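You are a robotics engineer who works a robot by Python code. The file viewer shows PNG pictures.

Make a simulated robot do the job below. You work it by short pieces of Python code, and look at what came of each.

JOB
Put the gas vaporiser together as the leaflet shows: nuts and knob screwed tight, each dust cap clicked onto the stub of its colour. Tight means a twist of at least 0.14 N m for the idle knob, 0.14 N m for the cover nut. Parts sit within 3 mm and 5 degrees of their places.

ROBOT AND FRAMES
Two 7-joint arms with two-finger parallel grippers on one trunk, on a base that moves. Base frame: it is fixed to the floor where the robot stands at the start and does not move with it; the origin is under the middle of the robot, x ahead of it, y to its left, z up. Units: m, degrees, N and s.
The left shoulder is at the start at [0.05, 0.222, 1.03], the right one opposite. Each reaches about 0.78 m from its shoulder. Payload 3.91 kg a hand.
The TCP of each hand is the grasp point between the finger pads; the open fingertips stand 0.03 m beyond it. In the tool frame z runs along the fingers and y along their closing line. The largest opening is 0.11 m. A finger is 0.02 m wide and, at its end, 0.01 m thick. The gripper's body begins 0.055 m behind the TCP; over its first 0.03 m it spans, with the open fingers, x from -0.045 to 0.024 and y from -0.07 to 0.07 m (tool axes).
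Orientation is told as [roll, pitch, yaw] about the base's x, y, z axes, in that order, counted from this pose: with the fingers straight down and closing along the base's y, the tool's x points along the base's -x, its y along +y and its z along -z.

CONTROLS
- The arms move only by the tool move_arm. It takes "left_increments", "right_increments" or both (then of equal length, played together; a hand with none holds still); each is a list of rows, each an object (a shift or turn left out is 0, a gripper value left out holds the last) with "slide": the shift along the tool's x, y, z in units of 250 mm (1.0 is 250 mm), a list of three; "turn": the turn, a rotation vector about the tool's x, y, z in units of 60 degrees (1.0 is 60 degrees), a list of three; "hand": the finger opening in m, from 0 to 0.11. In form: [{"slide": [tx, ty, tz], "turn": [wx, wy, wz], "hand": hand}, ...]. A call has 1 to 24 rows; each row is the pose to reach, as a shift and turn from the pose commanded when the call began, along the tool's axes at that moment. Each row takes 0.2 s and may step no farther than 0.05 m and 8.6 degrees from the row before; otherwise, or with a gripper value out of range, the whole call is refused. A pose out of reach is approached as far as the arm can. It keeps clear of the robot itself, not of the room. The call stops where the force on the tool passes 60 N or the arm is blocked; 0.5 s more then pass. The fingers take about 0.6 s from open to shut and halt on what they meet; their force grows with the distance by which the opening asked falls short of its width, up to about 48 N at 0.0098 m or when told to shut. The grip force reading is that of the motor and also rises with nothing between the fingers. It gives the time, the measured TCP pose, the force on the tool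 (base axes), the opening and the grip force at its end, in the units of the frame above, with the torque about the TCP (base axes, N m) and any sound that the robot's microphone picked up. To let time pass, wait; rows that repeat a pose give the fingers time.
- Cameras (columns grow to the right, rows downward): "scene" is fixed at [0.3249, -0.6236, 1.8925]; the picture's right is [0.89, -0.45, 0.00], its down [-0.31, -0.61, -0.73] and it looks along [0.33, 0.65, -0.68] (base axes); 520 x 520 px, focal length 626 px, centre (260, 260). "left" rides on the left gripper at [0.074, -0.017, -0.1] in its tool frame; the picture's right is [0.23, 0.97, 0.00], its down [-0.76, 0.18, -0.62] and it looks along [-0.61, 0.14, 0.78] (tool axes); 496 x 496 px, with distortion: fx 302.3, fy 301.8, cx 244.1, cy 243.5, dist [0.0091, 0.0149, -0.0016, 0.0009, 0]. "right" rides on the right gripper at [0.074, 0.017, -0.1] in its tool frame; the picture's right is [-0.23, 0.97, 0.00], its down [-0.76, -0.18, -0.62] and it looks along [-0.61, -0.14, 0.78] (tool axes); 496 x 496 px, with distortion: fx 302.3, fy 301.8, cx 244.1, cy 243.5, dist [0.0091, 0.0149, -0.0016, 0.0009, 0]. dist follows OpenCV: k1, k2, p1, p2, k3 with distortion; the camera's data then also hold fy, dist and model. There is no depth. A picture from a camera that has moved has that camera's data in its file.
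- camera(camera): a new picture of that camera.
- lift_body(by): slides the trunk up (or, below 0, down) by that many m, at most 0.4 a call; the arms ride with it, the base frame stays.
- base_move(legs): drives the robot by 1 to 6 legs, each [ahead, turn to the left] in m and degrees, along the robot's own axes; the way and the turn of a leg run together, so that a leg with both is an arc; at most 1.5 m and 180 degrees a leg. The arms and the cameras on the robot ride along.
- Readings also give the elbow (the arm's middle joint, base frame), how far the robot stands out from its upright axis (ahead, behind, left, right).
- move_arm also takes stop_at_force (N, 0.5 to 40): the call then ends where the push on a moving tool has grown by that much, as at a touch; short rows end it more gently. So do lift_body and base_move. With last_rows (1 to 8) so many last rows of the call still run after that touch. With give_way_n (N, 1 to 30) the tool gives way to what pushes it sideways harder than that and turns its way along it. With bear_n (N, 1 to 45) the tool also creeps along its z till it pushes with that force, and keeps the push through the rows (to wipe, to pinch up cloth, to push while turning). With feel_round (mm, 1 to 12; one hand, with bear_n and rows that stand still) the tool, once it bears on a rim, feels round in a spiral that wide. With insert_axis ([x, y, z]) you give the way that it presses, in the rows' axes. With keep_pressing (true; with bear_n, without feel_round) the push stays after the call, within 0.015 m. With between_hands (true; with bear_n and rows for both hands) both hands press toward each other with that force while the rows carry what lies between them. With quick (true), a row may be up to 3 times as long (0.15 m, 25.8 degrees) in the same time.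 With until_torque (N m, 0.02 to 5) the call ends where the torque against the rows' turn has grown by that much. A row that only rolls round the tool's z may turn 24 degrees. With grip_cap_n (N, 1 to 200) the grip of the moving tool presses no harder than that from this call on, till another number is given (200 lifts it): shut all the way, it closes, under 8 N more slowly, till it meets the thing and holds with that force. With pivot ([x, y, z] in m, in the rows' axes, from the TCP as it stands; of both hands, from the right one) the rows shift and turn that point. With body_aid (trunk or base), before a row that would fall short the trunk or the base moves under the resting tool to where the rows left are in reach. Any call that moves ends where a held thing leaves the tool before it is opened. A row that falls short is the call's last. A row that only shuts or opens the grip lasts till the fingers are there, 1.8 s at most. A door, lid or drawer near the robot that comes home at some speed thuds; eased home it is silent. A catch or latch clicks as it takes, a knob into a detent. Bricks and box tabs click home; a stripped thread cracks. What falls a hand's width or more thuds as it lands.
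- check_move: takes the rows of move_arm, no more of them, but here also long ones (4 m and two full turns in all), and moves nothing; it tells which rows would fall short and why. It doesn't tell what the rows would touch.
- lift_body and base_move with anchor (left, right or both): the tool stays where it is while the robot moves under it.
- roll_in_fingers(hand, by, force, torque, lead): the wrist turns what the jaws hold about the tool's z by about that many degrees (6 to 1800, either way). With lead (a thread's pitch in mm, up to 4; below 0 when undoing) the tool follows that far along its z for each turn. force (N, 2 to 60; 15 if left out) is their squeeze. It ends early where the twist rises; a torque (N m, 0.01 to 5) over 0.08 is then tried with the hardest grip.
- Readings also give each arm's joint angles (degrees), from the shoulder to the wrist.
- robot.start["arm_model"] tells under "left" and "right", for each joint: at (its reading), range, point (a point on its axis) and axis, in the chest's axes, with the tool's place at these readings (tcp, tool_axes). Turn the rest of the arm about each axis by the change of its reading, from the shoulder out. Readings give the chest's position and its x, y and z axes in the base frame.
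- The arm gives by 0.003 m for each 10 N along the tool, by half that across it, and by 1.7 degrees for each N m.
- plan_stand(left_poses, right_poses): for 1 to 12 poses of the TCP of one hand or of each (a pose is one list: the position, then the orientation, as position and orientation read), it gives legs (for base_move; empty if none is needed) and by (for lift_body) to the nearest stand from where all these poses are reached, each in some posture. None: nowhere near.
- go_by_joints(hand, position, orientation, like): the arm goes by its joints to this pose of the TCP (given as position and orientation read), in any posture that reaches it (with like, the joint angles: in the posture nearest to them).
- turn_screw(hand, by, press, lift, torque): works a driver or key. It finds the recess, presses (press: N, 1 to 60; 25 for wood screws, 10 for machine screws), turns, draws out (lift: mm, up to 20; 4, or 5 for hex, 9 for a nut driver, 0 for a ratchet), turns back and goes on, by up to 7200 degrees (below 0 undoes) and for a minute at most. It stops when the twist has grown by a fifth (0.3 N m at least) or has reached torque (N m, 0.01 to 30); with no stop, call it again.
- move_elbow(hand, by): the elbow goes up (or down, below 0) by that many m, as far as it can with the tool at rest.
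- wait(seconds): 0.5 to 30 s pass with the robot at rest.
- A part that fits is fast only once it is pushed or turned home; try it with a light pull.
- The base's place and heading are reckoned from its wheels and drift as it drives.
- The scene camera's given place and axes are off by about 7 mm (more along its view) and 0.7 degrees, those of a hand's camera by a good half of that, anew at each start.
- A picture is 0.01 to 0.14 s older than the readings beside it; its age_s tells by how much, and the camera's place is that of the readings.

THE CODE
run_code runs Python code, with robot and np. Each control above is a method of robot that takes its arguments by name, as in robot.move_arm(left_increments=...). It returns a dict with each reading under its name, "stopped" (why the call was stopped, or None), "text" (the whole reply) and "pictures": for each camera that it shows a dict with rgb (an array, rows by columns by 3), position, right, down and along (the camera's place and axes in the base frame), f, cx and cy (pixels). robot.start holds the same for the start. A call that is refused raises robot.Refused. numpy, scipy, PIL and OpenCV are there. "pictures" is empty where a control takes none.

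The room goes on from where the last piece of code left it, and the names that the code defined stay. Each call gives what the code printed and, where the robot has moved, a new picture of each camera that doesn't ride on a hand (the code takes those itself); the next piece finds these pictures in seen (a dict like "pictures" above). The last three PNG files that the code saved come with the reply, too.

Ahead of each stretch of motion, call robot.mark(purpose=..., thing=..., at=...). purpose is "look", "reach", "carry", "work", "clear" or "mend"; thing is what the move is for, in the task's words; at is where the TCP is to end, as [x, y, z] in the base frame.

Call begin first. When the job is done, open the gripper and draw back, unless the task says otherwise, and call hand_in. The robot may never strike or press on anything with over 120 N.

Request:
begin()

```text
The code runs in /workdir/runs/start0.
clock: 0.0
left_position: [0.3056, 0.461, 1.0486]
left_orientation: [0.0, 0.0, 0.1]
left_wrist_force: [-0.4, -0.2, 0.6]
left_moment: [-0.02, -0.01, -0.02]
left_finger_gap: 0.1097
left_finger_force: 0.0
left_joint angles: [17.8, 119.9, -2.7, 100.2, 121.5, -100.3, 7.7]
left_elbow: [0.0242, 0.4825, 1.1787]
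right_position: [0.3798, -0.1377, 1.0982]
right_orientation: [0.0, 0.1, -0.2]
right_wrist_force: [0.1, -0.7, 0.5]
right_moment: [0.03, 0.0, 0.02]
right_finger_gap: 0.11
right_finger_force: 0.0
right_joint angles: [118.3, 34.2, -76.8, 94.7, -61.7, 115.2, -110.1]
right_elbow: [0.2746, -0.3723, 1.1559]
trunk travel left (down, up): [-0.272, 0.21]
robot x, y, heading: [0.0015, -0.0003, 0.2]
stands out: [0.424, 0.293, 0.545, 0.44]
chest position: [-0.0003, 0.0008, 1.0293]
chest axes: [[1.0, 0.0, 0.0], [0.0, 1.0, 0.0], [0.0, 0.0, 1.0]]
at 0 s; pictures: scene
```

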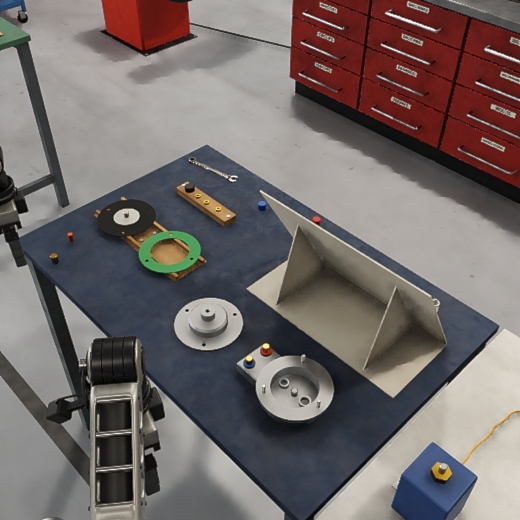

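```python
from PIL import Image
import json
print(robot.start.keys())
print(robot.start['text'])
print(robot.start['arm_model'])
def save(p,name,scale=2,crop=None):
    im=Image.fromarray(np.asarray(p['rgb']).astype(np.uint8))
    if crop: im=im.crop(crop)
    im=im.resize((int(im.width*scale),int(im.height*scale)),Image.LANCZOS)
    im.save(name)
P={}
for c in ['scene','left','right']:
    r=robot.camera(camera=c)
    P[c]=r['pictures'][c]
    print({k:v for k,v in P[c].items() if k!='rgb'})
    save(P[c],c+'.png',2)
```

```text
dict_keys(['stopped', 'text', 'clock', 'left_position', 'left_orientation', 'left_wrist_force', 'left_moment', 'left_finger_gap', 'left_finger_force', 'left_joint angles', 'left_elbow', 'right_position', 'right_orientation', 'right_wrist_force', 'right_moment', 'right_finger_gap', 'right_finger_force', 'right_joint angles', 'right_elbow', 'trunk travel left (down, up)', 'robot x, y, heading', 'stands out', 'chest position', 'chest axes', 'pictures', 'arm_model'])
clock: 0.0
left_position: [0.3056, 0.461, 1.0486]
left_orientation: [0.0, 0.0, 0.1]
left_wrist_force: [-0.4, -0.2, 0.6]
left_moment: [-0.02, -0.01, -0.02]
left_finger_gap: 0.1097
left_finger_force: 0.0
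left_joint angles: [17.8, 119.9, -2.7, 100.2, 121.5, -100.3, 7.7]
left_elbow: [0.0242, 0.4825, 1.1787]
right_position: [0.3798, -0.1377, 1.0982]
right_orientation: [0.0, 0.1, -0.2]
right_wrist_force: [0.1, -0.7, 0.5]
right_moment: [0.03, 0.0, 0.02]
right_finger_gap: 0.11
right_finger_force: 0.0
right_joint angles: [118.3, 34.2, -76.8, 94.7, -61.7, 115.2, -110.1]
right_elbow: [0.2746, -0.3723, 1.1559]
trunk travel left (down, up): [-0.272, 0.21]
robot x, y, heading: [0.0015, -0.0003, 0.2]
stands out: [0.424, 0.293, 0.545, 0.44]
chest position: [-0.0003, 0.0008, 1.0293]
chest axes: [[1.0, 0.0, 0.0], [0.0, 1.0, 0.0], [0.0, 0.0, 1.0]]
{'left': {'at': [17.79, 119.85, -2.67, 100.16, 121.46, -100.27, 7.67], 'range': [[-66.0, 170.0], [-23.0, 147.0], [-147.0, 147.0], [2.0, 144.0], [-164.0, 164.0], [-115.0, 115.0], [-172.0, 172.0]], 'point': [[0.05, 0.1578, 0.0], [0.05, 0.2222, 0.0], [0.0364, 0.2997, 0.0423], [0.024, 0.4808, 0.1464], [0.1143, 0.486, 0.1731], [0.3053, 0.4605, 0.2082], [0.3053, 0.4605, 0.1532]], 'axis': [[0.0, -1.0, 0.0], [0.9522, 0.0, 0.3055], [0.1521, -0.8673, -0.4739], [0.2204, 0.4972, -0.8392], [-0.9752, 0.1301, -0.179], [-0.1322, -0.9912, -0.0002], [-0.0008, -0.0001, 1.0]], 'slides': [False, False, False, False, False, False, False], 'tcp': [0.3054, 0.4605, 0.0182], 'tool_axes': [[-1.0, -0.0013, -0.0008], [-0.0013, 1.0, 0.0001], [0.0008, 0.0001, -1.0]]}, 'right': {'at': [118.34, 34.17, -76.85, 94.74, -61.66, 115.16, -110.09], 'range': [[-66.0, 170.0], [-23.0, 147.0], [-147.0, 147.0], [2.0, 144.0], [-164.0, 164.0], [-115.0, 115.0], [-172.0, 172.0]], 'point': [[0.05, -0.1578, 0.0], [0.05, -0.2222, 0.0], [0.115, -0.2724, 0.0351], [0.2742, -0.3733, 0.1261], [0.3181, -0.3049, 0.1739], [0.3792, -0.1386, 0.2573], [0.3792, -0.1385, 0.2023]], 'axis': [[0.0, -1.0, 0.0],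 [0.4746, 0.0, -0.8802], [0.7282, -0.5617, 0.3927], [-0.5747, -0.1883, 0.7964], [0.312, 0.8493, 0.4259], [-0.9387, 0.3447, 0.0002], [0.0001, 0.0008, -1.0]], 'slides': [False, False, False, False, False, False, False], 'tcp': [0.3792, -0.1384, 0.0673], 'tool_axes': [[-1.0, 0.0013, -0.0001], [0.0013, 1.0, 0.0008], [0.0001, 0.0008, -1.0]]}}
{'position': array([ 0.3249, -0.6236,  1.8925]), 'right': array([ 0.8944, -0.4473,  0.    ]), 'down': array([-0.3058, -0.6114, -0.7299]), 'along': array([ 0.3265,  0.6528, -0.6836]), 'f': 625.8, 'cx': 260.0, 'cy': 260.0, 'age_s': 0.043}
{'position': array([0.2311, 0.444 , 1.151 ]), 'right': array([-2.276e-01,  9.737e-01,  4.000e-04]), 'down': array([0.761 , 0.1777, 0.624 ]), 'along': array([ 0.6075,  0.1423, -0.7815]), 'f': 302.3, 'cx': 244.1, 'cy': 243.5, 'fy': 301.8, 'dist': array([ 0.0091,  0.0149, -0.0016,  0.0009,  0.    ]), 'model': 'radial', 'age_s': 0.029}
{'position': array([ 0.3051, -0.1217,  1.197 ]), 'right': array([0.2275, 0.9738, 0.0017]), 'down': array([ 0.7616, -0.1791,  0.6227]), 'along': array([ 0.6067, -0.1404, -0.7824]), 'f': 302.3, 'cx': 244.1, 'cy': 243.5, 'fy': 301.8, 'dist': array([ 0.0091,  0.0149, -0.0016,  0.0009,  0.    ]), 'model': 'radial', 'age_s': 0.021}
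at 0 s; pictures: scene.png, left.png, right.png
```

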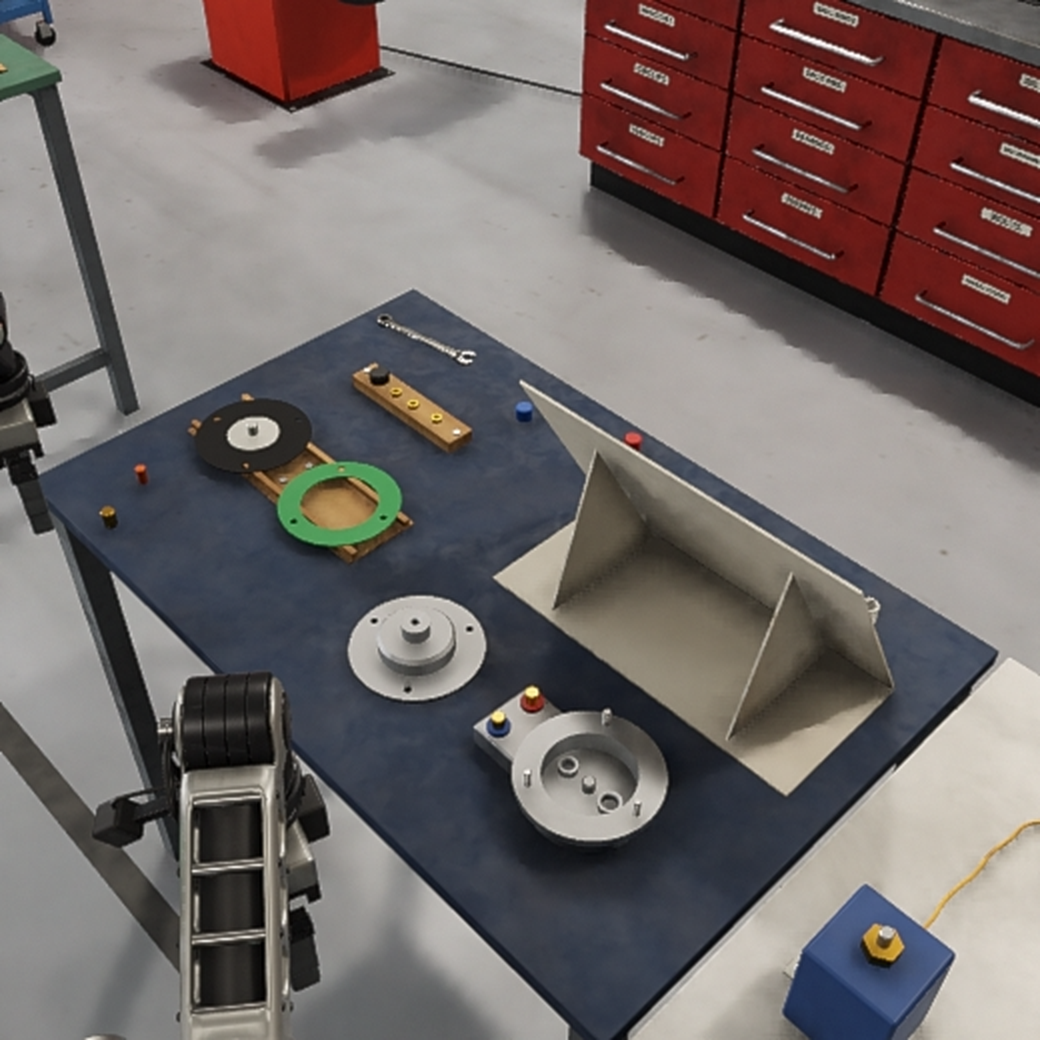

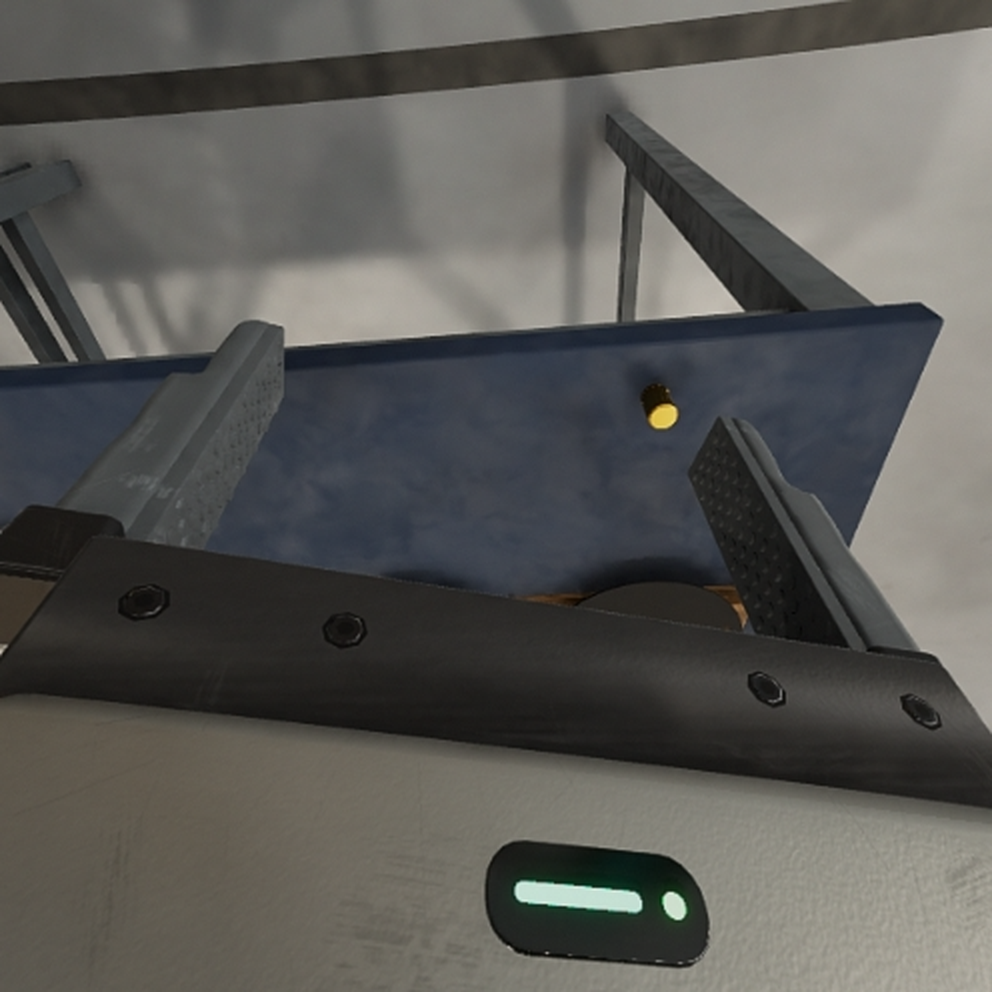

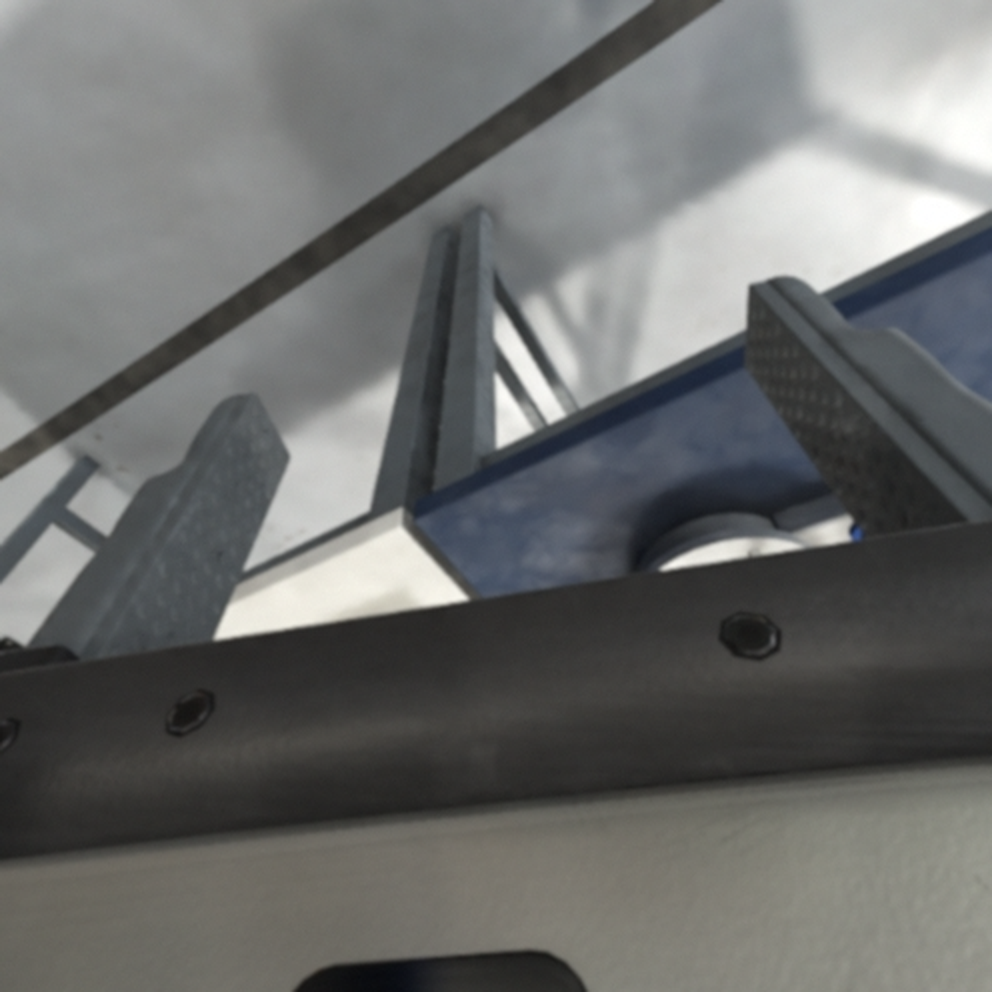

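```python
import cv2
from scipy.spatial.transform import Rotation as Rot
np.set_printoptions(precision=4,suppress=True)
def ray(p,u,v):
    if 'dist' in p:
        K=np.array([[p['f'],0,p['cx']],[0,p['fy'],p['cy']],[0,0,1]])
        xy=cv2.undistortPoints(np.array([[[u,v]]],float),K,np.array(p['dist']))[0,0]
    else:
        xy=np.array([(u-p['cx'])/p['f'],(v-p['cy'])/p['f']])
    d=np.array(p['along'])+xy[0]*np.array(p['right'])+xy[1]*np.array(p['down'])
    return np.array(p['position']),d/np.linalg.norm(d)
def onz(p,u,v,z):
    o,d=ray(p,u,v); return o+d*(z-o[2])/d[2]
def proj(p,X):
    X=np.atleast_2d(X)-np.array(p['position'])
    x=X@np.array(p['right']);y=X@np.array(p['down']);z=X@np.array(p['along'])
    x=x/z;y=y/z
    if 'dist' in p:
        k1,k2,p1,p2,k3=p['dist'];r2=x*x+y*y
        s=1+k1*r2+k2*r2**2+k3*r2**3
        x,y=x*s+2*p1*x*y+p2*(r2+2*x*x),y*s+p1*(r2+2*y*y)+2*p2*x*y
        return np.c_[p['f']*x+p['cx'],p['fy']*y+p['cy']]
    return np.c_[p['f']*x+p['cx'],p['f']*y+p['cy']]
def tri(*obs):
    A=np.zeros((3,3));b=np.zeros(3);R=[]
    for p,u,v in obs:
        o,d=ray(p,u,v);M=np.eye(3)-np.outer(d,d);A+=M;b+=M@o;R.append((o,M))
    X=np.linalg.solve(A,b)
    return X,[float(np.linalg.norm(M@(X-o))) for o,M in R]
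def avgpic(c,n=6):
    ps=[robot.camera(camera=c)['pictures'][c] for i in range(n)]
    p=dict(ps[-1]);p['rgb']=np.mean([q['rgb'].astype(float) for q in ps],0).round().astype(np.uint8)
    return p
S0=avgpic('scene',10)
print(tri((S0,54,256),(P['left'],331,207)))
print(tri((S0,19,239),(P['left'],471,160)))
save(S0,'a.png',6,(80,140,250,300))
save(S0,'b.png',6,(165,280,345,440))
save(S0,'c.png',4,(230,170,480,420))
```

```text
(array([0.3743, 0.5709, 0.882 ]), [0.001774778985173584, 0.00177477898517361])
(array([0.3088, 0.7052, 0.8519]), [0.005536238698183822, 0.00553623869818393])
at 0 s; pictures: a.png, b.png, c.png
```

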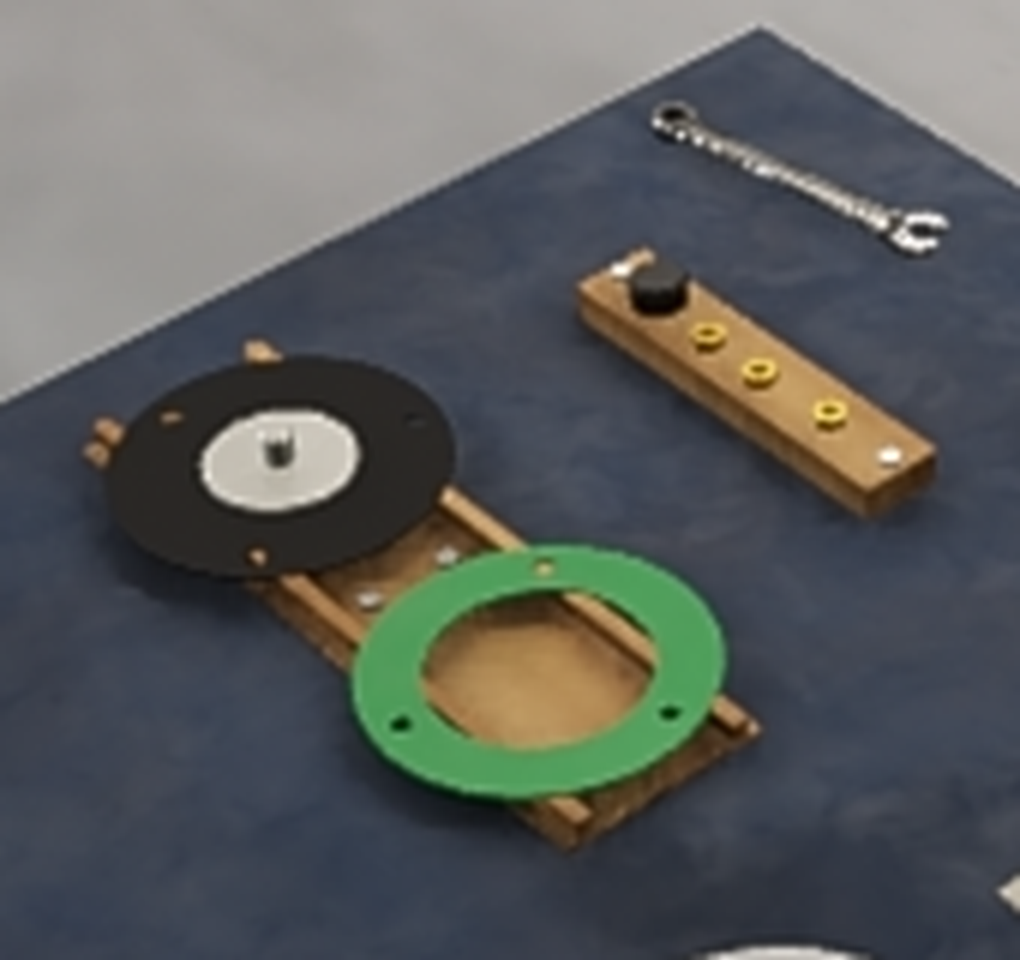

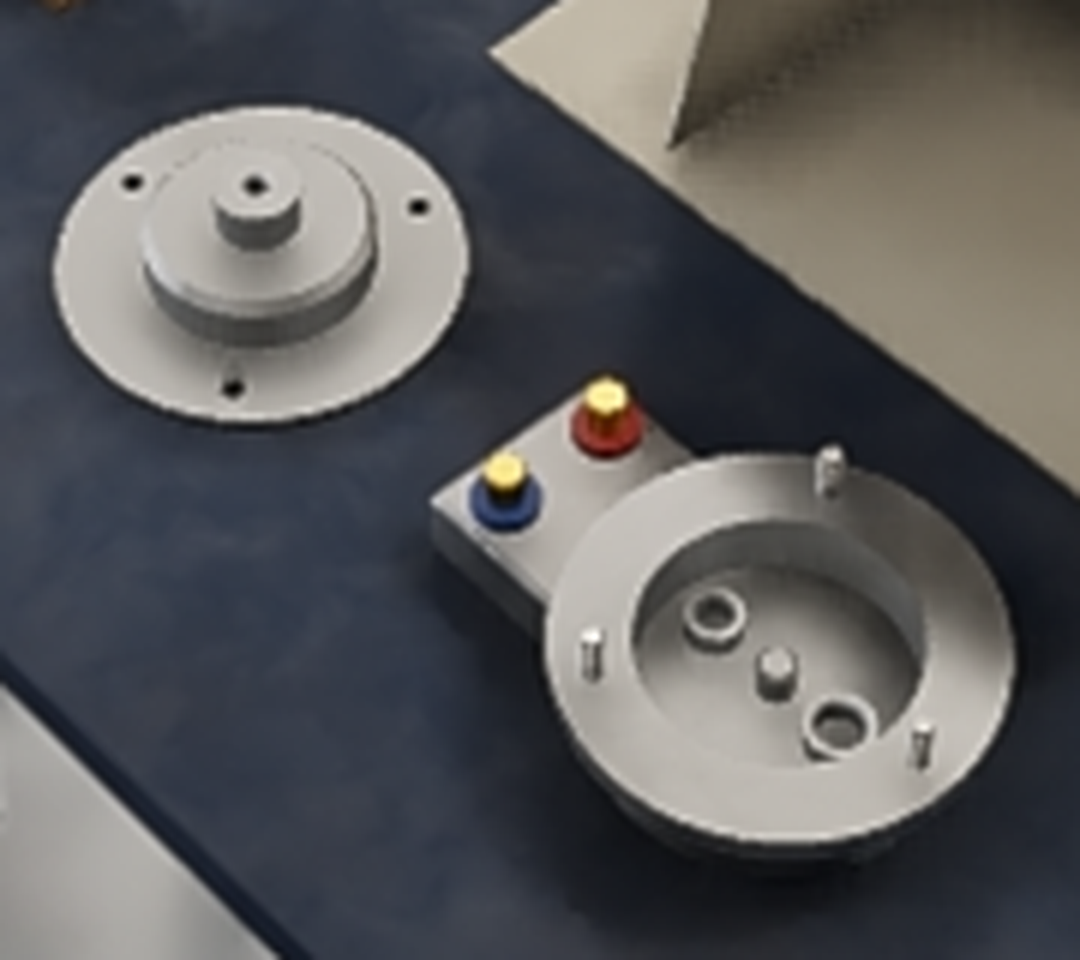

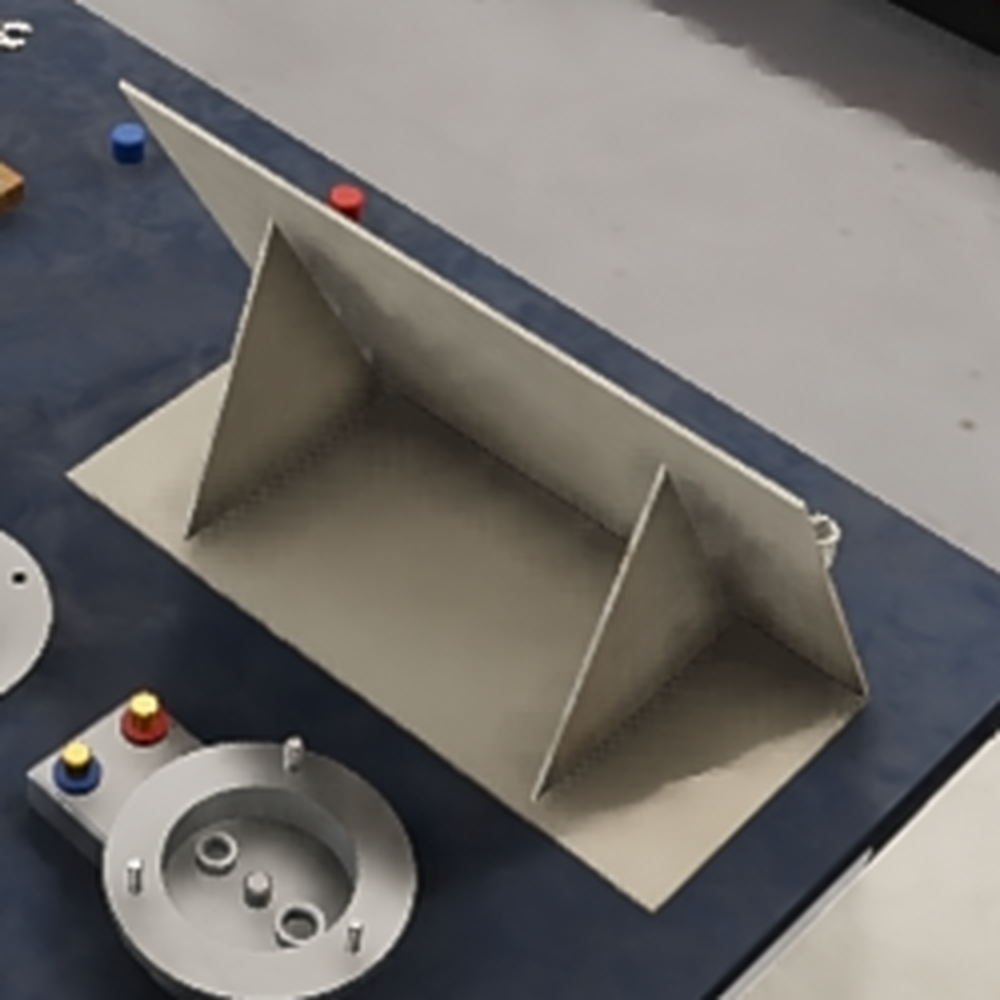

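```python
ZT=0.858
pts={'corner NL':(19,239,0),'corner FL':(206.5,144.5,0),'corner FR':(499,327,0),'corner NR':(305,524,0),
'brass':(54,261,0),'redpin':(71,240,0),'diaph':(126.5,217,.02),'gasket':(170,252,.02),'cover':(208.5,324,.003),'body':(295,388,.04),
'bluestub':(249,358.5,.05),'redstub':(266,346,.05),'knob':(190,187,.035),'n1':(198,196,.02),'n2':(206.5,201.5,.02),'n3':(218,208.5,.02),
'bluecap':(262,204,.016),'redcap':(316.5,219,.016),'spring':(435.5,301.5,.03),'spanner1':(192,160,0),'spanner2':(234,178,0),
'standNL':(246.5,288,0),'standNR':(393.5,398,0),'standFR':(447,344,0)}
for k,(u,v,h) in pts.items(): print(k,onz(S0,u,v,ZT+h))
for h in [.12,.15,.18,.2,.22]:
    a=onz(S0,260,190.5,ZT+h);b=onz(S0,431,296,ZT+h);print(h,a,b,np.linalg.norm(a-b))
# top-down
def ortho(p,c,half,z,res=900):
    g=np.linspace(half,-half,res);X,Y=np.meshgrid(g,g,indexing='ij')
    W=np.c_[c[0]+X.ravel(),c[1]+Y.ravel(),np.full(X.size,z)]
    uv=proj(p,W).astype(np.float32)
    return cv2.remap(np.asarray(p['rgb']).astype(np.uint8),uv[:,0].reshape(res,res),uv[:,1].reshape(res,res),cv2.INTER_CUBIC)
Image.fromarray(ortho(S0,[.65,.25],.6,ZT,1000)).save('a.png')
```

```text
corner NL [0.3128 0.7036 0.858 ]
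corner FL [0.9025 0.8915 0.858 ]
corner FR [ 1.1877 -0.0579  0.858 ]
corner NR [ 0.5981 -0.2452  0.858 ]
brass [0.3726 0.5836 0.858 ]
redpin [0.4285 0.6415 0.858 ]
diaph [0.5759 0.642  0.878 ]
gasket [0.6285 0.4671 0.878 ]
cover [0.6264 0.2295 0.861 ]
body [ 0.6998 -0.0233  0.898 ]
bluestub [0.6487 0.0723 0.908 ]
redstub [0.6929 0.0853 0.908 ]
knob [0.7627 0.6693 0.893 ]
n1 [0.7733 0.6419 0.878 ]
n2 [0.7842 0.6099 0.878 ]
n3 [0.7994 0.5692 0.878 ]
bluecap [0.9125 0.5395 0.874 ]
redcap [1.0094 0.4216 0.874 ]
spring [1.0893 0.0444 0.888 ]
spanner1 [0.8325 0.8345 0.858 ]
spanner2 [0.9045 0.6986 0.858 ]
standNL [0.7488 0.2937 0.858 ]
standNR [ 0.8759 -0.106   0.858 ]
standFR [ 1.0565 -0.0451  0.858 ]
0.12 [0.872  0.4702 0.978 ] [1.0223 0.0008 0.978 ] 0.49291885532189994
0.15 [0.854  0.4344 1.008 ] [ 0.9994 -0.0197  1.008 ] 0.476748745251198
0.18 [0.8361 0.3985 1.038 ] [ 0.9765 -0.0402  1.038 ] 0.46057863518049585
0.2 [0.8241 0.3746 1.058 ] [ 0.9613 -0.0538  1.058 ] 0.4497985618000279
0.22 [0.8122 0.3506 1.078 ] [ 0.946  -0.0675  1.078 ] 0.4390184884195599
at 0 s; pictures: a.png
```

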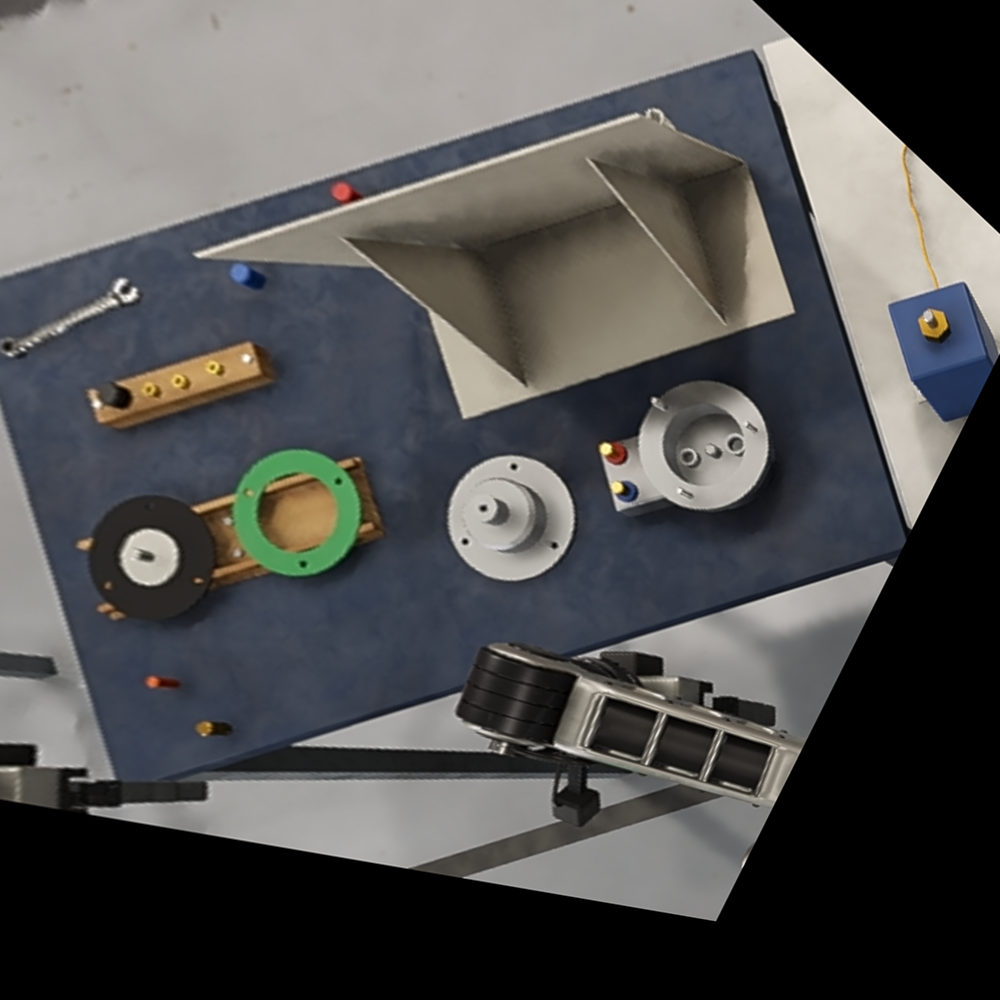

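```python
TH=np.radians(17.7);EX=np.array([np.cos(TH),np.sin(TH),0]);EY=np.array([-np.sin(TH),np.cos(TH),0]);T0=np.array([.3128,.7036,0])
def t2w(tx,ty,z=0): return T0+tx*EX+ty*EY+np.array([0,0,z])
def w2t(p): 
    d=np.array([p[0],p[1],0])-T0; return np.array([d@EX,d@EY,p[2] if len(p)>2 else 0])
for k,(u,v,h) in pts.items(): print(k,w2t(onz(S0,u,v,ZT+h)))
for k,(u,v) in {'greenleg':(65,206),'cab1':(296,93),'cab2':(519,205),'redbox':(146,54),'redbox2':(197,37),'redbox3':(101,31)}.items(): print(k,w2t(onz(S0,u,v,0)))
print('leg',w2t(onz(P['left'],310,60,0)),w2t(onz(P['right'],240,105,0)),w2t(onz(P['right'],222,115,0)))
for nm,kw in {'spring':dict(right_poses=[[1.089,0.044,0.89,0,0,17]]),'redcap':dict(left_poses=[[1.009,0.42,0.89,0,0,17]]),'body':dict(right_poses=[[.7,-.02,0.93,0,0,17]]),'look':dict(right_poses=[list(t2w(.52,-.73,1.2))+[0,0,-162]])}.items():
    try:
        r=robot.plan_stand(**kw);print(nm,r)
    except Exception as e: print(nm,e)
```

```text
corner NL [ 0.    -0.     0.858]
corner FL [ 0.6189 -0.0003  0.858 ]
corner FR [ 0.602  -0.9915  0.858 ]
corner NR [-0.0167 -0.9906  0.858 ]
brass [ 0.0205 -0.1325  0.858 ]
redpin [ 0.0914 -0.0944  0.858 ]
diaph [ 0.2319 -0.1387  0.878 ]
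gasket [ 0.2289 -0.3212  0.878 ]
cover [ 0.1546 -0.547   0.861 ]
body [ 0.1477 -0.8102  0.898 ]
bluestub [ 0.1281 -0.7035  0.908 ]
redstub [ 0.1742 -0.7046  0.908 ]
knob [ 0.4182 -0.1694  0.893 ]
n1 [ 0.42   -0.1988  0.878 ]
n2 [ 0.4206 -0.2326  0.878 ]
n3 [ 0.4227 -0.276   0.878 ]
bluecap [ 0.5215 -0.3386  0.874 ]
redcap [ 0.5779 -0.4804  0.874 ]
spring [ 0.5393 -0.864   0.888 ]
spanner1 [ 0.5349 -0.0333  0.858 ]
spanner2 [ 0.5622 -0.1846  0.858 ]
standNL [ 0.2908 -0.5231  0.858 ]
standNR [ 0.2903 -0.9425  0.858 ]
standFR [ 0.4809 -0.9393  0.858 ]
greenleg [0.6069 1.1177 0.    ]
cab1 [2.2332 1.1056 0.    ]
cab2 [ 2.1982 -0.4226  0.    ]
redbox [1.8968 2.1936 0.    ]
redbox2 [2.3226 2.1609 0.    ]
redbox3 [ 1.8899  2.7264 -0.    ]
leg [ 0.0123 -0.0202  0.    ] [-0.0095 -0.948   0.    ] [-0.0143 -1.0245  0.    ]
spring {'stopped': None, 'text': 'legs: [[0.0, 26.6], [1.3416, 0.0], [0.0, -26.6]]\nby: 0.0', 'legs': [[0.0, 26.6], [1.3416, 0.0], [0.0, -26.6]], 'by': 0.0, 'pictures': {}}
redcap {'stopped': None, 'text': 'legs: [[0.0, 26.6], [1.3416, 0.0], [0.0, -26.6]]\nby: 0.1', 'legs': [[0.0, 26.6], [1.3416, 0.0], [0.0, -26.6]], 'by': 0.1, 'pictures': {}}
body {'stopped': None, 'text': 'legs: [[0.0, 18.4], [0.2372, 0.0], [0.0, -18.4]]\nby: 0.0', 'legs': [[0.0, 18.4], [0.2372, 0.0], [0.0, -18.4]], 'by': 0.0, 'pictures': {}}
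look {'stopped': None, 'text': 'legs: [[0.0, 26.6], [1.3416, 0.0], [0.0, -26.6]]\nby: 0.0', 'legs': [[0.0, 26.6], [1.3416, 0.0], [0.0, -26.6]], 'by': 0.0, 'pictures': {}}
at 0 s; pictures: scene
```

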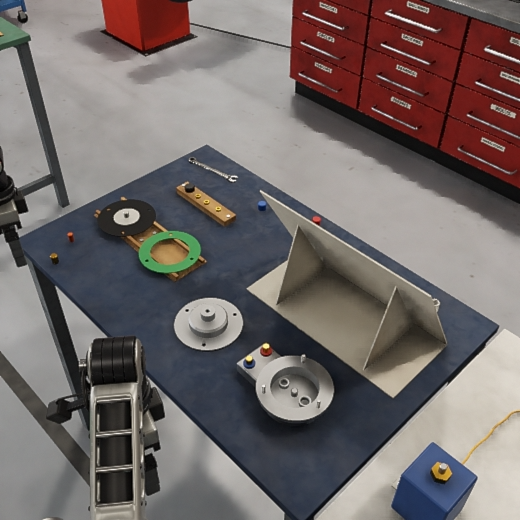

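```python
def legs_end(legs,st=None):
    x,y,h=st if st is not None else robot.start['robot x, y, heading'];h=np.radians(h)
    for a,t in legs:
        t=np.radians(t)
        if abs(t)<1e-6: x+=a*np.cos(h);y+=a*np.sin(h)
        else:
            r=a/t;x+=r*(np.sin(h+t)-np.sin(h));y-=r*(np.cos(h+t)-np.cos(h));h+=t
    return np.array([x,y,np.degrees(h)])
import time
for tx in [.25,.32,.38,.42,.46,.5]:
    t=time.time()
    r=robot.plan_stand(right_poses=[list(t2w(tx,-.73,1.0))+[0,0,17]])
    print(tx,r['legs'],r['by'],None if r['legs'] is None else w2t(legs_end(r['legs'])),time.time()-t)
for pit in [-30,-45,-60]:
    r=robot.plan_stand(left_poses=[[1.009,0.42,0.89,0,pit,0]])
    print(pit,r['legs'],r['by'],None if r['legs'] is None else w2t(legs_end(r['legs'])))
```

```text
0.25 [[0.0, 26.6], [0.3354, 0.0], [0.0, -26.6]] 0.1 [-0.1794 -0.5229  0.2   ] 0.8836863040924072
0.32 [[0.0, 36.9], [0.375, 0.0], [0.0, -21.9]] 0.0 [-0.1569 -0.4514 15.2   ] 0.4851877689361572
0.38 [[0.0, 26.6], [0.3354, 0.0], [0.0, 3.4]] 0.1 [-0.1794 -0.5229 30.2   ] 0.6534035205841064
0.42 [[0.3, 0.0], [0.0, 60.0]] 0.1 [-0.2245 -0.6661 60.2   ] 0.6447460651397705
0.46 [[0.3, 0.0], [0.0, 90.0]] 0.1 [-0.2245 -0.6661 90.2   ] 0.4461338520050049
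0.5 [[0.3, 0.0], [0.0, 90.0]] 0.1 [-0.2245 -0.6661 90.2   ] 0.5945174694061279
-30 [[0.0, 26.6], [0.3354, 0.0], [0.0, -86.6]] -0.1 [ -0.1794  -0.5229 -59.8   ]
-45 [[0.0, 14.0], [0.3092, 0.0], [0.0, -44.0]] -0.1 [ -0.2019  -0.5948 -29.8   ]
-60 [[0.0, 14.0], [0.3092, 0.0], [0.0, -29.0]] 0.0 [ -0.2019  -0.5948 -14.8   ]
at 0 s; pictures: scene
```

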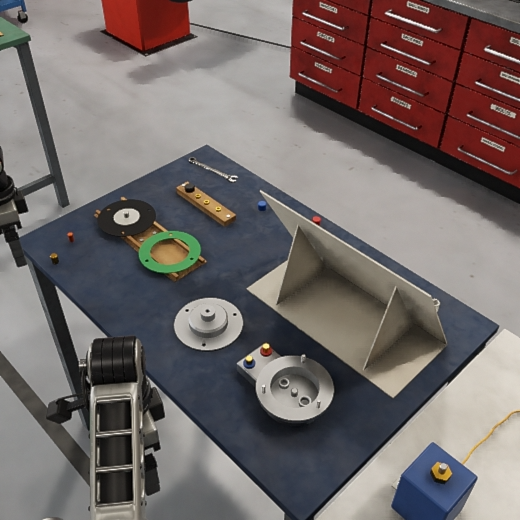

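```python
def ortho_t(p,c,half,z,res=700):
    g=np.linspace(half,-half,res);X,Y=np.meshgrid(g,g,indexing='ij')
    W=T0+np.outer(c[0]+X.ravel(),EX)+np.outer(c[1]+Y.ravel(),EY)+np.array([0,0,z])
    uv=proj(p,W).astype(np.float32)
    uv[(W-p['position'])@p['along']<0.01]=-100
    return cv2.remap(np.asarray(p['rgb']).astype(np.uint8),uv[:,0].reshape(res,res),uv[:,1].reshape(res,res),cv2.INTER_CUBIC)
ims=[]
for p in [S0,P['left']]:
    im=ortho_t(p,[.4,0],1.75,0).copy()
    f=lambda tx,ty:(int(350-(ty-0)*200),int(350-(tx-.4)*200))
    cv2.rectangle(im,f(0,0),f(.62,-1),(255,0,0),1);cv2.circle(im,f(-.512,-.575),60,(0,255,0),1)
    ims.append(im)
Image.fromarray(np.hstack(ims)).save('a.png')
save(S0,'b.png',4,(0,0,200,300))
```

```text
at 0 s; pictures: a.png, b.png
```

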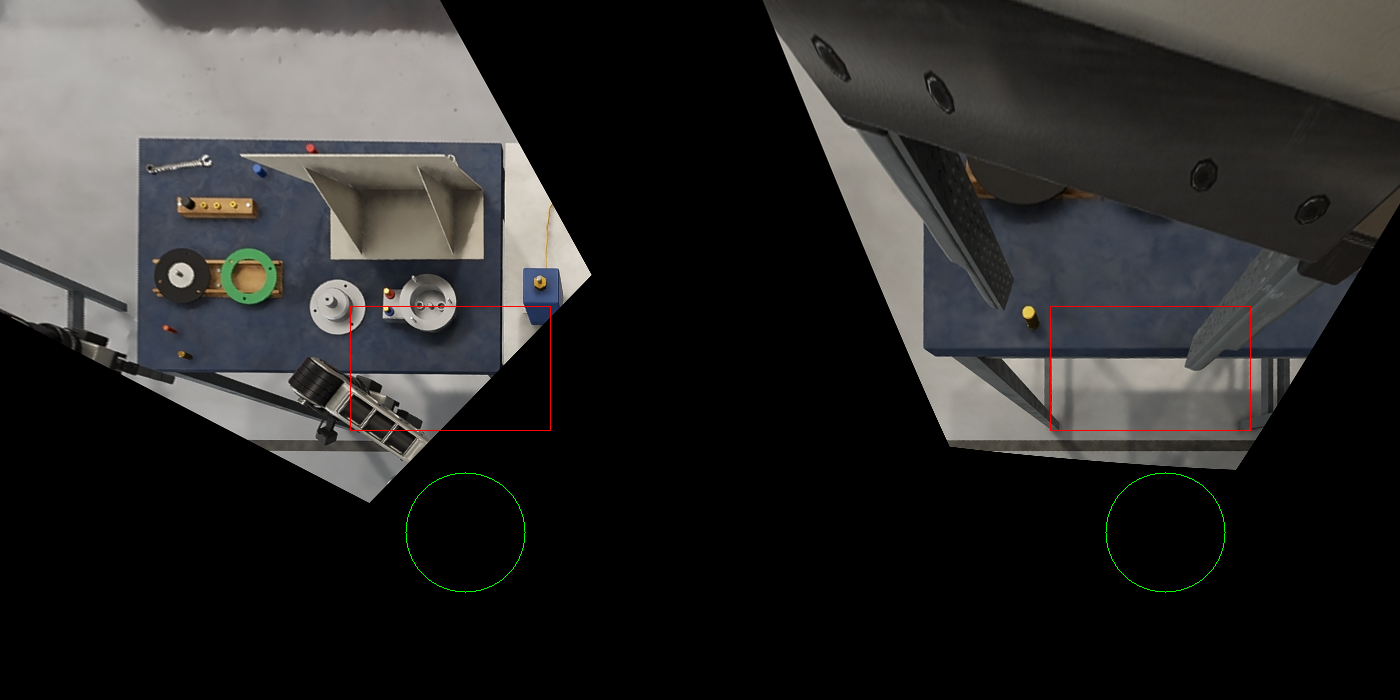

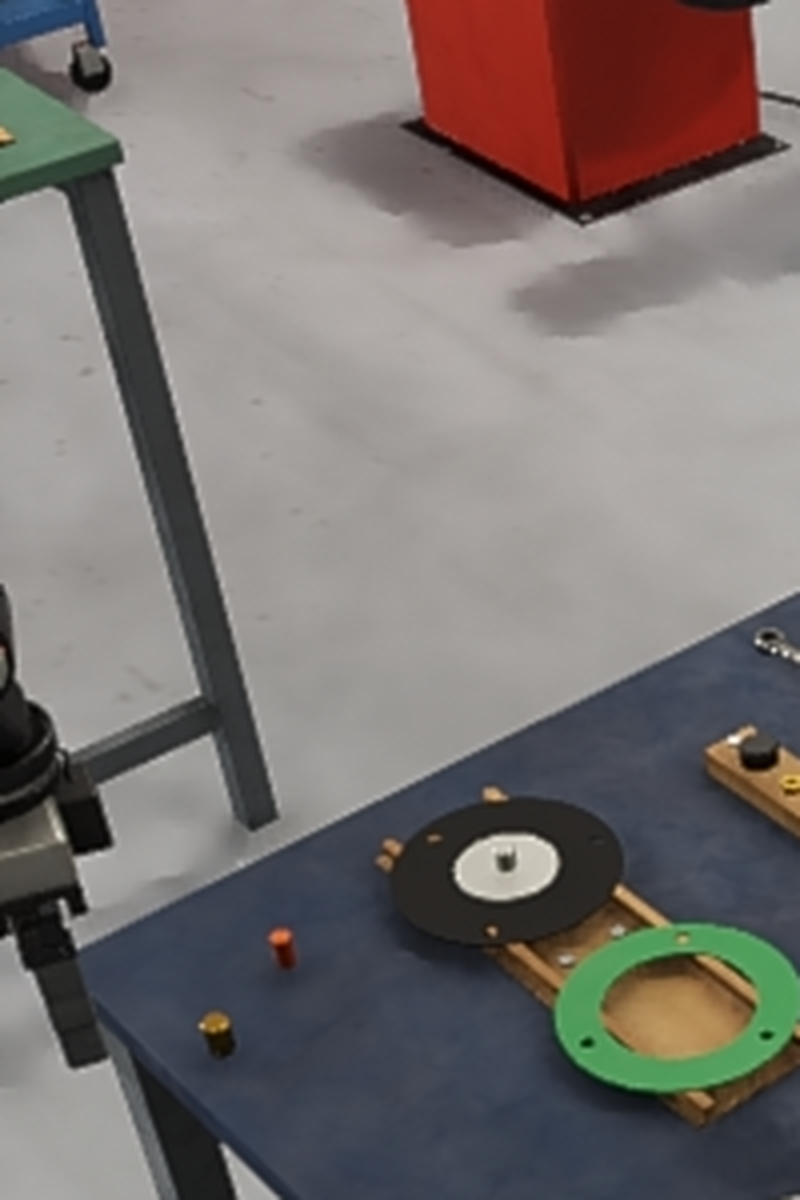

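```python
R0=np.diag([-1.,1,-1])
def o2R(o): return Rot.from_euler('xyz',o,degrees=True).as_matrix()@R0
def R2o(R): return Rot.from_matrix(R@R0.T).as_euler('xyz',degrees=True)
ST=dict(robot.start)
def upd(r):
    for k,v in r.items():
        if k not in('pictures',): ST[k]=v
    return r
def pose(h): return np.array(ST[h+'_position'],float),o2R(ST[h+'_orientation'])
def show(r,h=None):
    for l in r['text'].split('\n'):
        if h=='left' and l.startswith('right_'): continue
        if h=='right' and l.startswith('left_'): continue
        if l.startswith('chest axes') or l.startswith('stands out') : continue
        print(l)
def path(h,wps,step=0.04,rstep=7.5,blend=0.03,n=None,ease=True):
    """wps: list of (pos,R or None,hand or None) in base frame -> list of (p,R,hand)"""
    p0,Rr=pose(h);ps=[p0];Rs=[Rr];gs=[None]
    for w in wps:
        ps.append(np.array(w[0],float));Rs.append(Rs[-1] if len(w)<2 or w[1] is None else w[1]);gs.append(w[2] if len(w)>2 else None)
    L=[max(np.linalg.norm(ps[i+1]-ps[i])/step,np.degrees(Rot.from_matrix(Rs[i].T@Rs[i+1]).magnitude())/rstep,1e-3) for i in range(len(ps)-1)]
    C=np.r_[0,np.cumsum(L)]
    def at(s):
        s=min(max(s,0),C[-1]);i=min(np.searchsorted(C,s,side='right')-1,len(L)-1);f=(s-C[i])/L[i]
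        return ps[i]+f*(ps[i+1]-ps[i]),Rs[i]@Rot.from_rotvec(f*Rot.from_matrix(Rs[i].T@Rs[i+1]).as_rotvec()).as_matrix(),i
    N=int(np.ceil(C[-1]+(1 if ease and C[-1]>1 else 0))) if n is None else n
    w=np.ones(N)
    if ease and N>2: w[0]=.5;w[-1]=.5
    S=np.cumsum(w)/w.sum()*C[-1];out=[]
    for k,s in enumerate(S):
        p,R,i=at(s-1e-9);b=min(blend/step,s,C[-1]-s)
        if b>0: p=np.mean([at(s+t)[0] for t in np.linspace(-b,b,9)],0)
        out.append((p,R,gs[i+1]))
    return out
def rows_of(h,pl):
    p0,Rr=pose(h);rows=[]
    for p,R,g in pl:
        row={'slide':[float(x) for x in Rr.T@(p-p0)/.25],'turn':[float(x) for x in np.degrees(Rot.from_matrix(Rr.T@R).as_rotvec())/60]}
        if g is not None: row['hand']=float(g)
        rows.append(row)
    return rows
PK=('step','rstep','blend','n','ease')
def chk(h,wps,**kw):
    rows=rows_of(h,path(h,wps,**kw))
    print('rows',len(rows))
    if len(rows)>24: rows=[rows[int(i)] for i in np.linspace(0,len(rows)-1,24).round()]
    r=robot.check_move(**{h+'_increments':rows});print(r['text']);return r
def mv(h,wps,quiet=False,**kw):
    pl=path(h,wps,**{k:kw.pop(k) for k in PK if k in kw})
    while pl:
        k=len(pl) if len(pl)<=24 else int(np.ceil(len(pl)/np.ceil(len(pl)/24)))
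        r=upd(robot.move_arm(**{h+'_increments':rows_of(h,pl[:k])},**kw));pl=pl[k:]
        if r['stopped']: break
    if not quiet: show(r,h)
    return r
AM=robot.start['arm_model']
def fk(h,q,allp=False):
    m=AM[h];R=np.eye(3);t=np.zeros(3);pts_=[]
    for i in range(7):
        p=np.array(m['point'][i]);pts_.append(R@p+t)
        a=np.array(m['axis'][i]);Ri=cv2.Rodrigues(a/np.linalg.norm(a)*np.radians(q[i]-m['at'][i]))[0]
        t=t+R@(p-Ri@p);R=R@Ri
    out=R@np.array(m['tcp'])+t,R@np.array(m['tool_axes']).T
    return (out+(pts_,)) if allp else out
print(fk('left',ST['left_joint angles'],True))
chk('left',[([.44,.14,1.16],o2R([0,-37,0]))])
```

```text
(array([0.3051, 0.4604, 0.0182]), array([[-1.    , -0.0016, -0.0004],
       [-0.0016,  1.    ,  0.0004],
       [ 0.0004,  0.0004, -1.    ]]), [array([0.05  , 0.1578, 0.    ]), array([0.05  , 0.2222, 0.    ]), array([0.0364, 0.2997, 0.0424]), array([0.0239, 0.4807, 0.1466]), array([0.1142, 0.4858, 0.1732]), array([0.3052, 0.4603, 0.2082]), array([0.3052, 0.4603, 0.1532])])
rows 11
every row is in reach
at 0 s; pictures: scene
```

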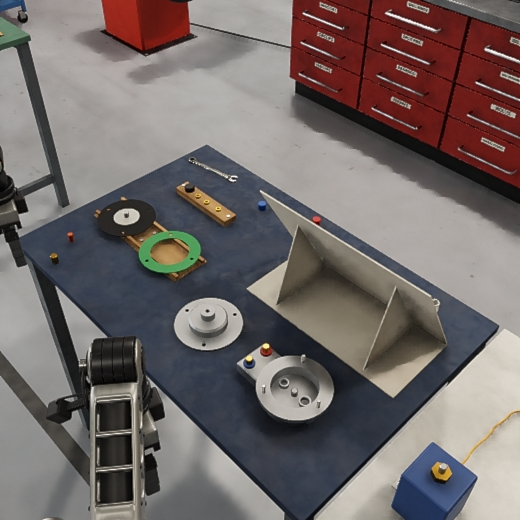

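```python
robot.mark(purpose='look',thing='leaflet',at=[.44,.14,1.16])
r=mv('left',[([.44,.14,1.16],o2R([0,-37,0]))])
robot.mark(purpose='look',thing='leaflet',at=[float(x) for x in t2w(.51,-.92,1.16)])
r=upd(robot.base_move(legs=[[0,107.5]]));show(r)
L=avgpic('left',2);Rr=avgpic('right',2)
save(L,'a.png',1.5);save(Rr,'b.png',1.5)
```

```text
clock: 2.7
left_position: [0.4407, 0.1393, 1.1595]
left_orientation: [-0.2, -36.7, 0.2]
left_wrist_force: [0.2, -0.3, 0.2]
left_moment: [0.01, 0.0, 0.0]
left_finger_gap: 0.1097
left_finger_force: 0.0
left_joint angles: [-24.2, 146.2, 63.4, 101.3, 112.2, -76.9, 59.5]
left_elbow: [0.1666, 0.3718, 1.2625]
left joints allow a turn about the tool's z of: [230.0, -110.0]
trunk travel left (down, up): [-0.272, 0.21]
robot x, y, heading: [0.0015, -0.0003, 0.2]
chest position: [-0.0003, 0.0009, 1.0298]
clock: 7.6
left_position: [-0.2639, 0.3803, 1.158]
left_orientation: [0.2, -37.1, 107.4]
left_wrist_force: [0.7, 0.2, 0.1]
left_moment: [0.02, 0.0, 0.02]
left_finger_gap: 0.1097
left_finger_force: 0.1
left_joint angles: [-23.9, 146.3, 63.1, 101.6, 111.9, -76.6, 59.4]
left_elbow: [-0.4035, 0.0425, 1.2635]
right_position: [0.0186, 0.4032, 1.0972]
right_orientation: [0.0, 0.1, 107.3]
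right_wrist_force: [-0.7, -0.3, 0.4]
right_moment: [0.01, -0.01, 0.02]
right_finger_gap: 0.11
right_finger_force: 0.1
right_joint angles: [118.2, 34.2, -76.8, 94.8, -61.7, 115.1, -110.1]
right_elbow: [0.2757, 0.3729, 1.1566]
trunk travel left (down, up): [-0.273, 0.21]
robot x, y, heading: [0.0004, -0.0008, 107.4]
chest position: [-0.0002, 0.0009, 1.0298]
at 8 s; pictures: scene, a.png, b.png
```

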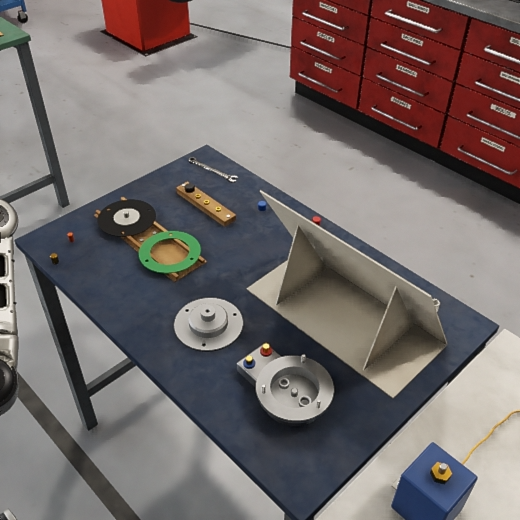

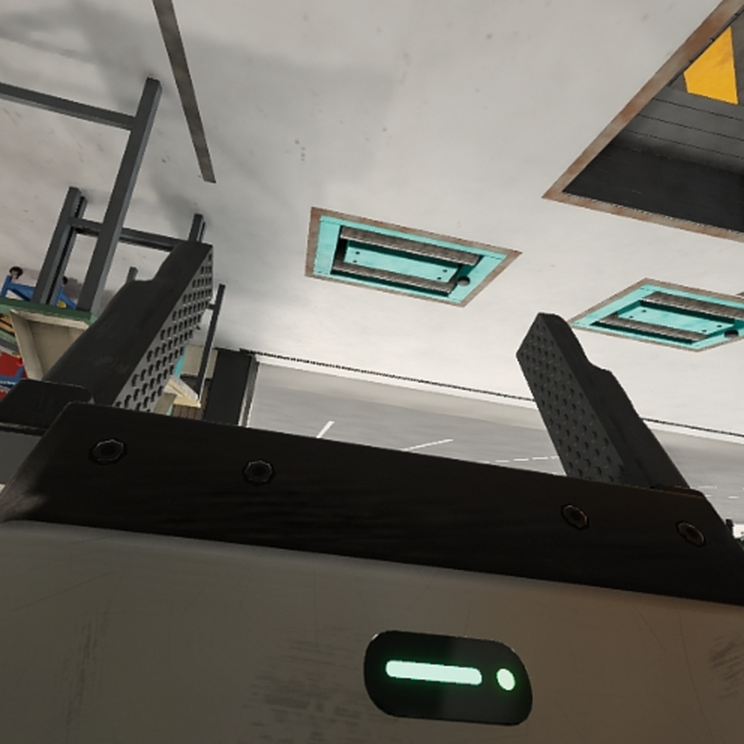

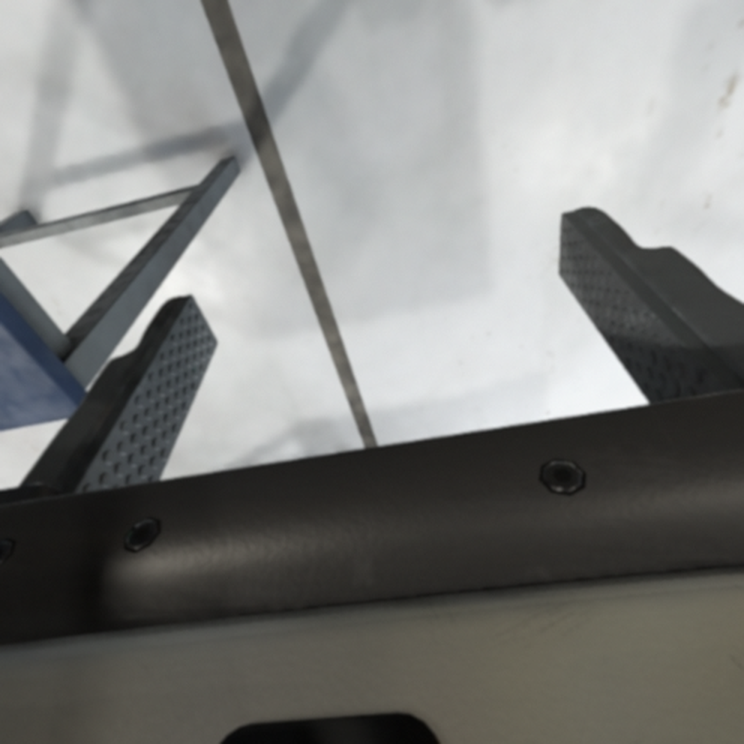

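```python
for k,(u,v) in {'pit1':(543,197),'pit2':(722,0),'plate':(311,207),'gleg':(153,79)}.items(): print(k,w2t(onz(L,u/1.5,v/1.5,0)))
print('leg',w2t(onz(Rr,234/1.5,157/1.5,0)), ST['stands out'])
st=ST['robot x, y, heading']
legs=[[.576,0],[.53*np.pi/2,-89.7],[.6,0],[.58*np.pi/2,-90]]
for i in range(1,5): 
    e=legs_end(legs[:i],st);print(w2t(e))
```

```text
pit1 [-1.4462  1.1971  0.    ]
pit2 [-1.4343  0.4447  0.    ]
plate [-0.545  1.616  0.   ]
gleg [0.009  1.0974 0.    ]
leg [-0.0016 -0.0555  0.    ] [0.466, 0.293, 0.443, 0.44]
[ -0.5088  -0.0001 107.4   ]
[ 0.023   0.5289 17.7   ]
[ 0.623   0.5289 17.7   ]
[  1.203   -0.0511 -72.3   ]
at 8 s; pictures: none, as the robot has not moved
```

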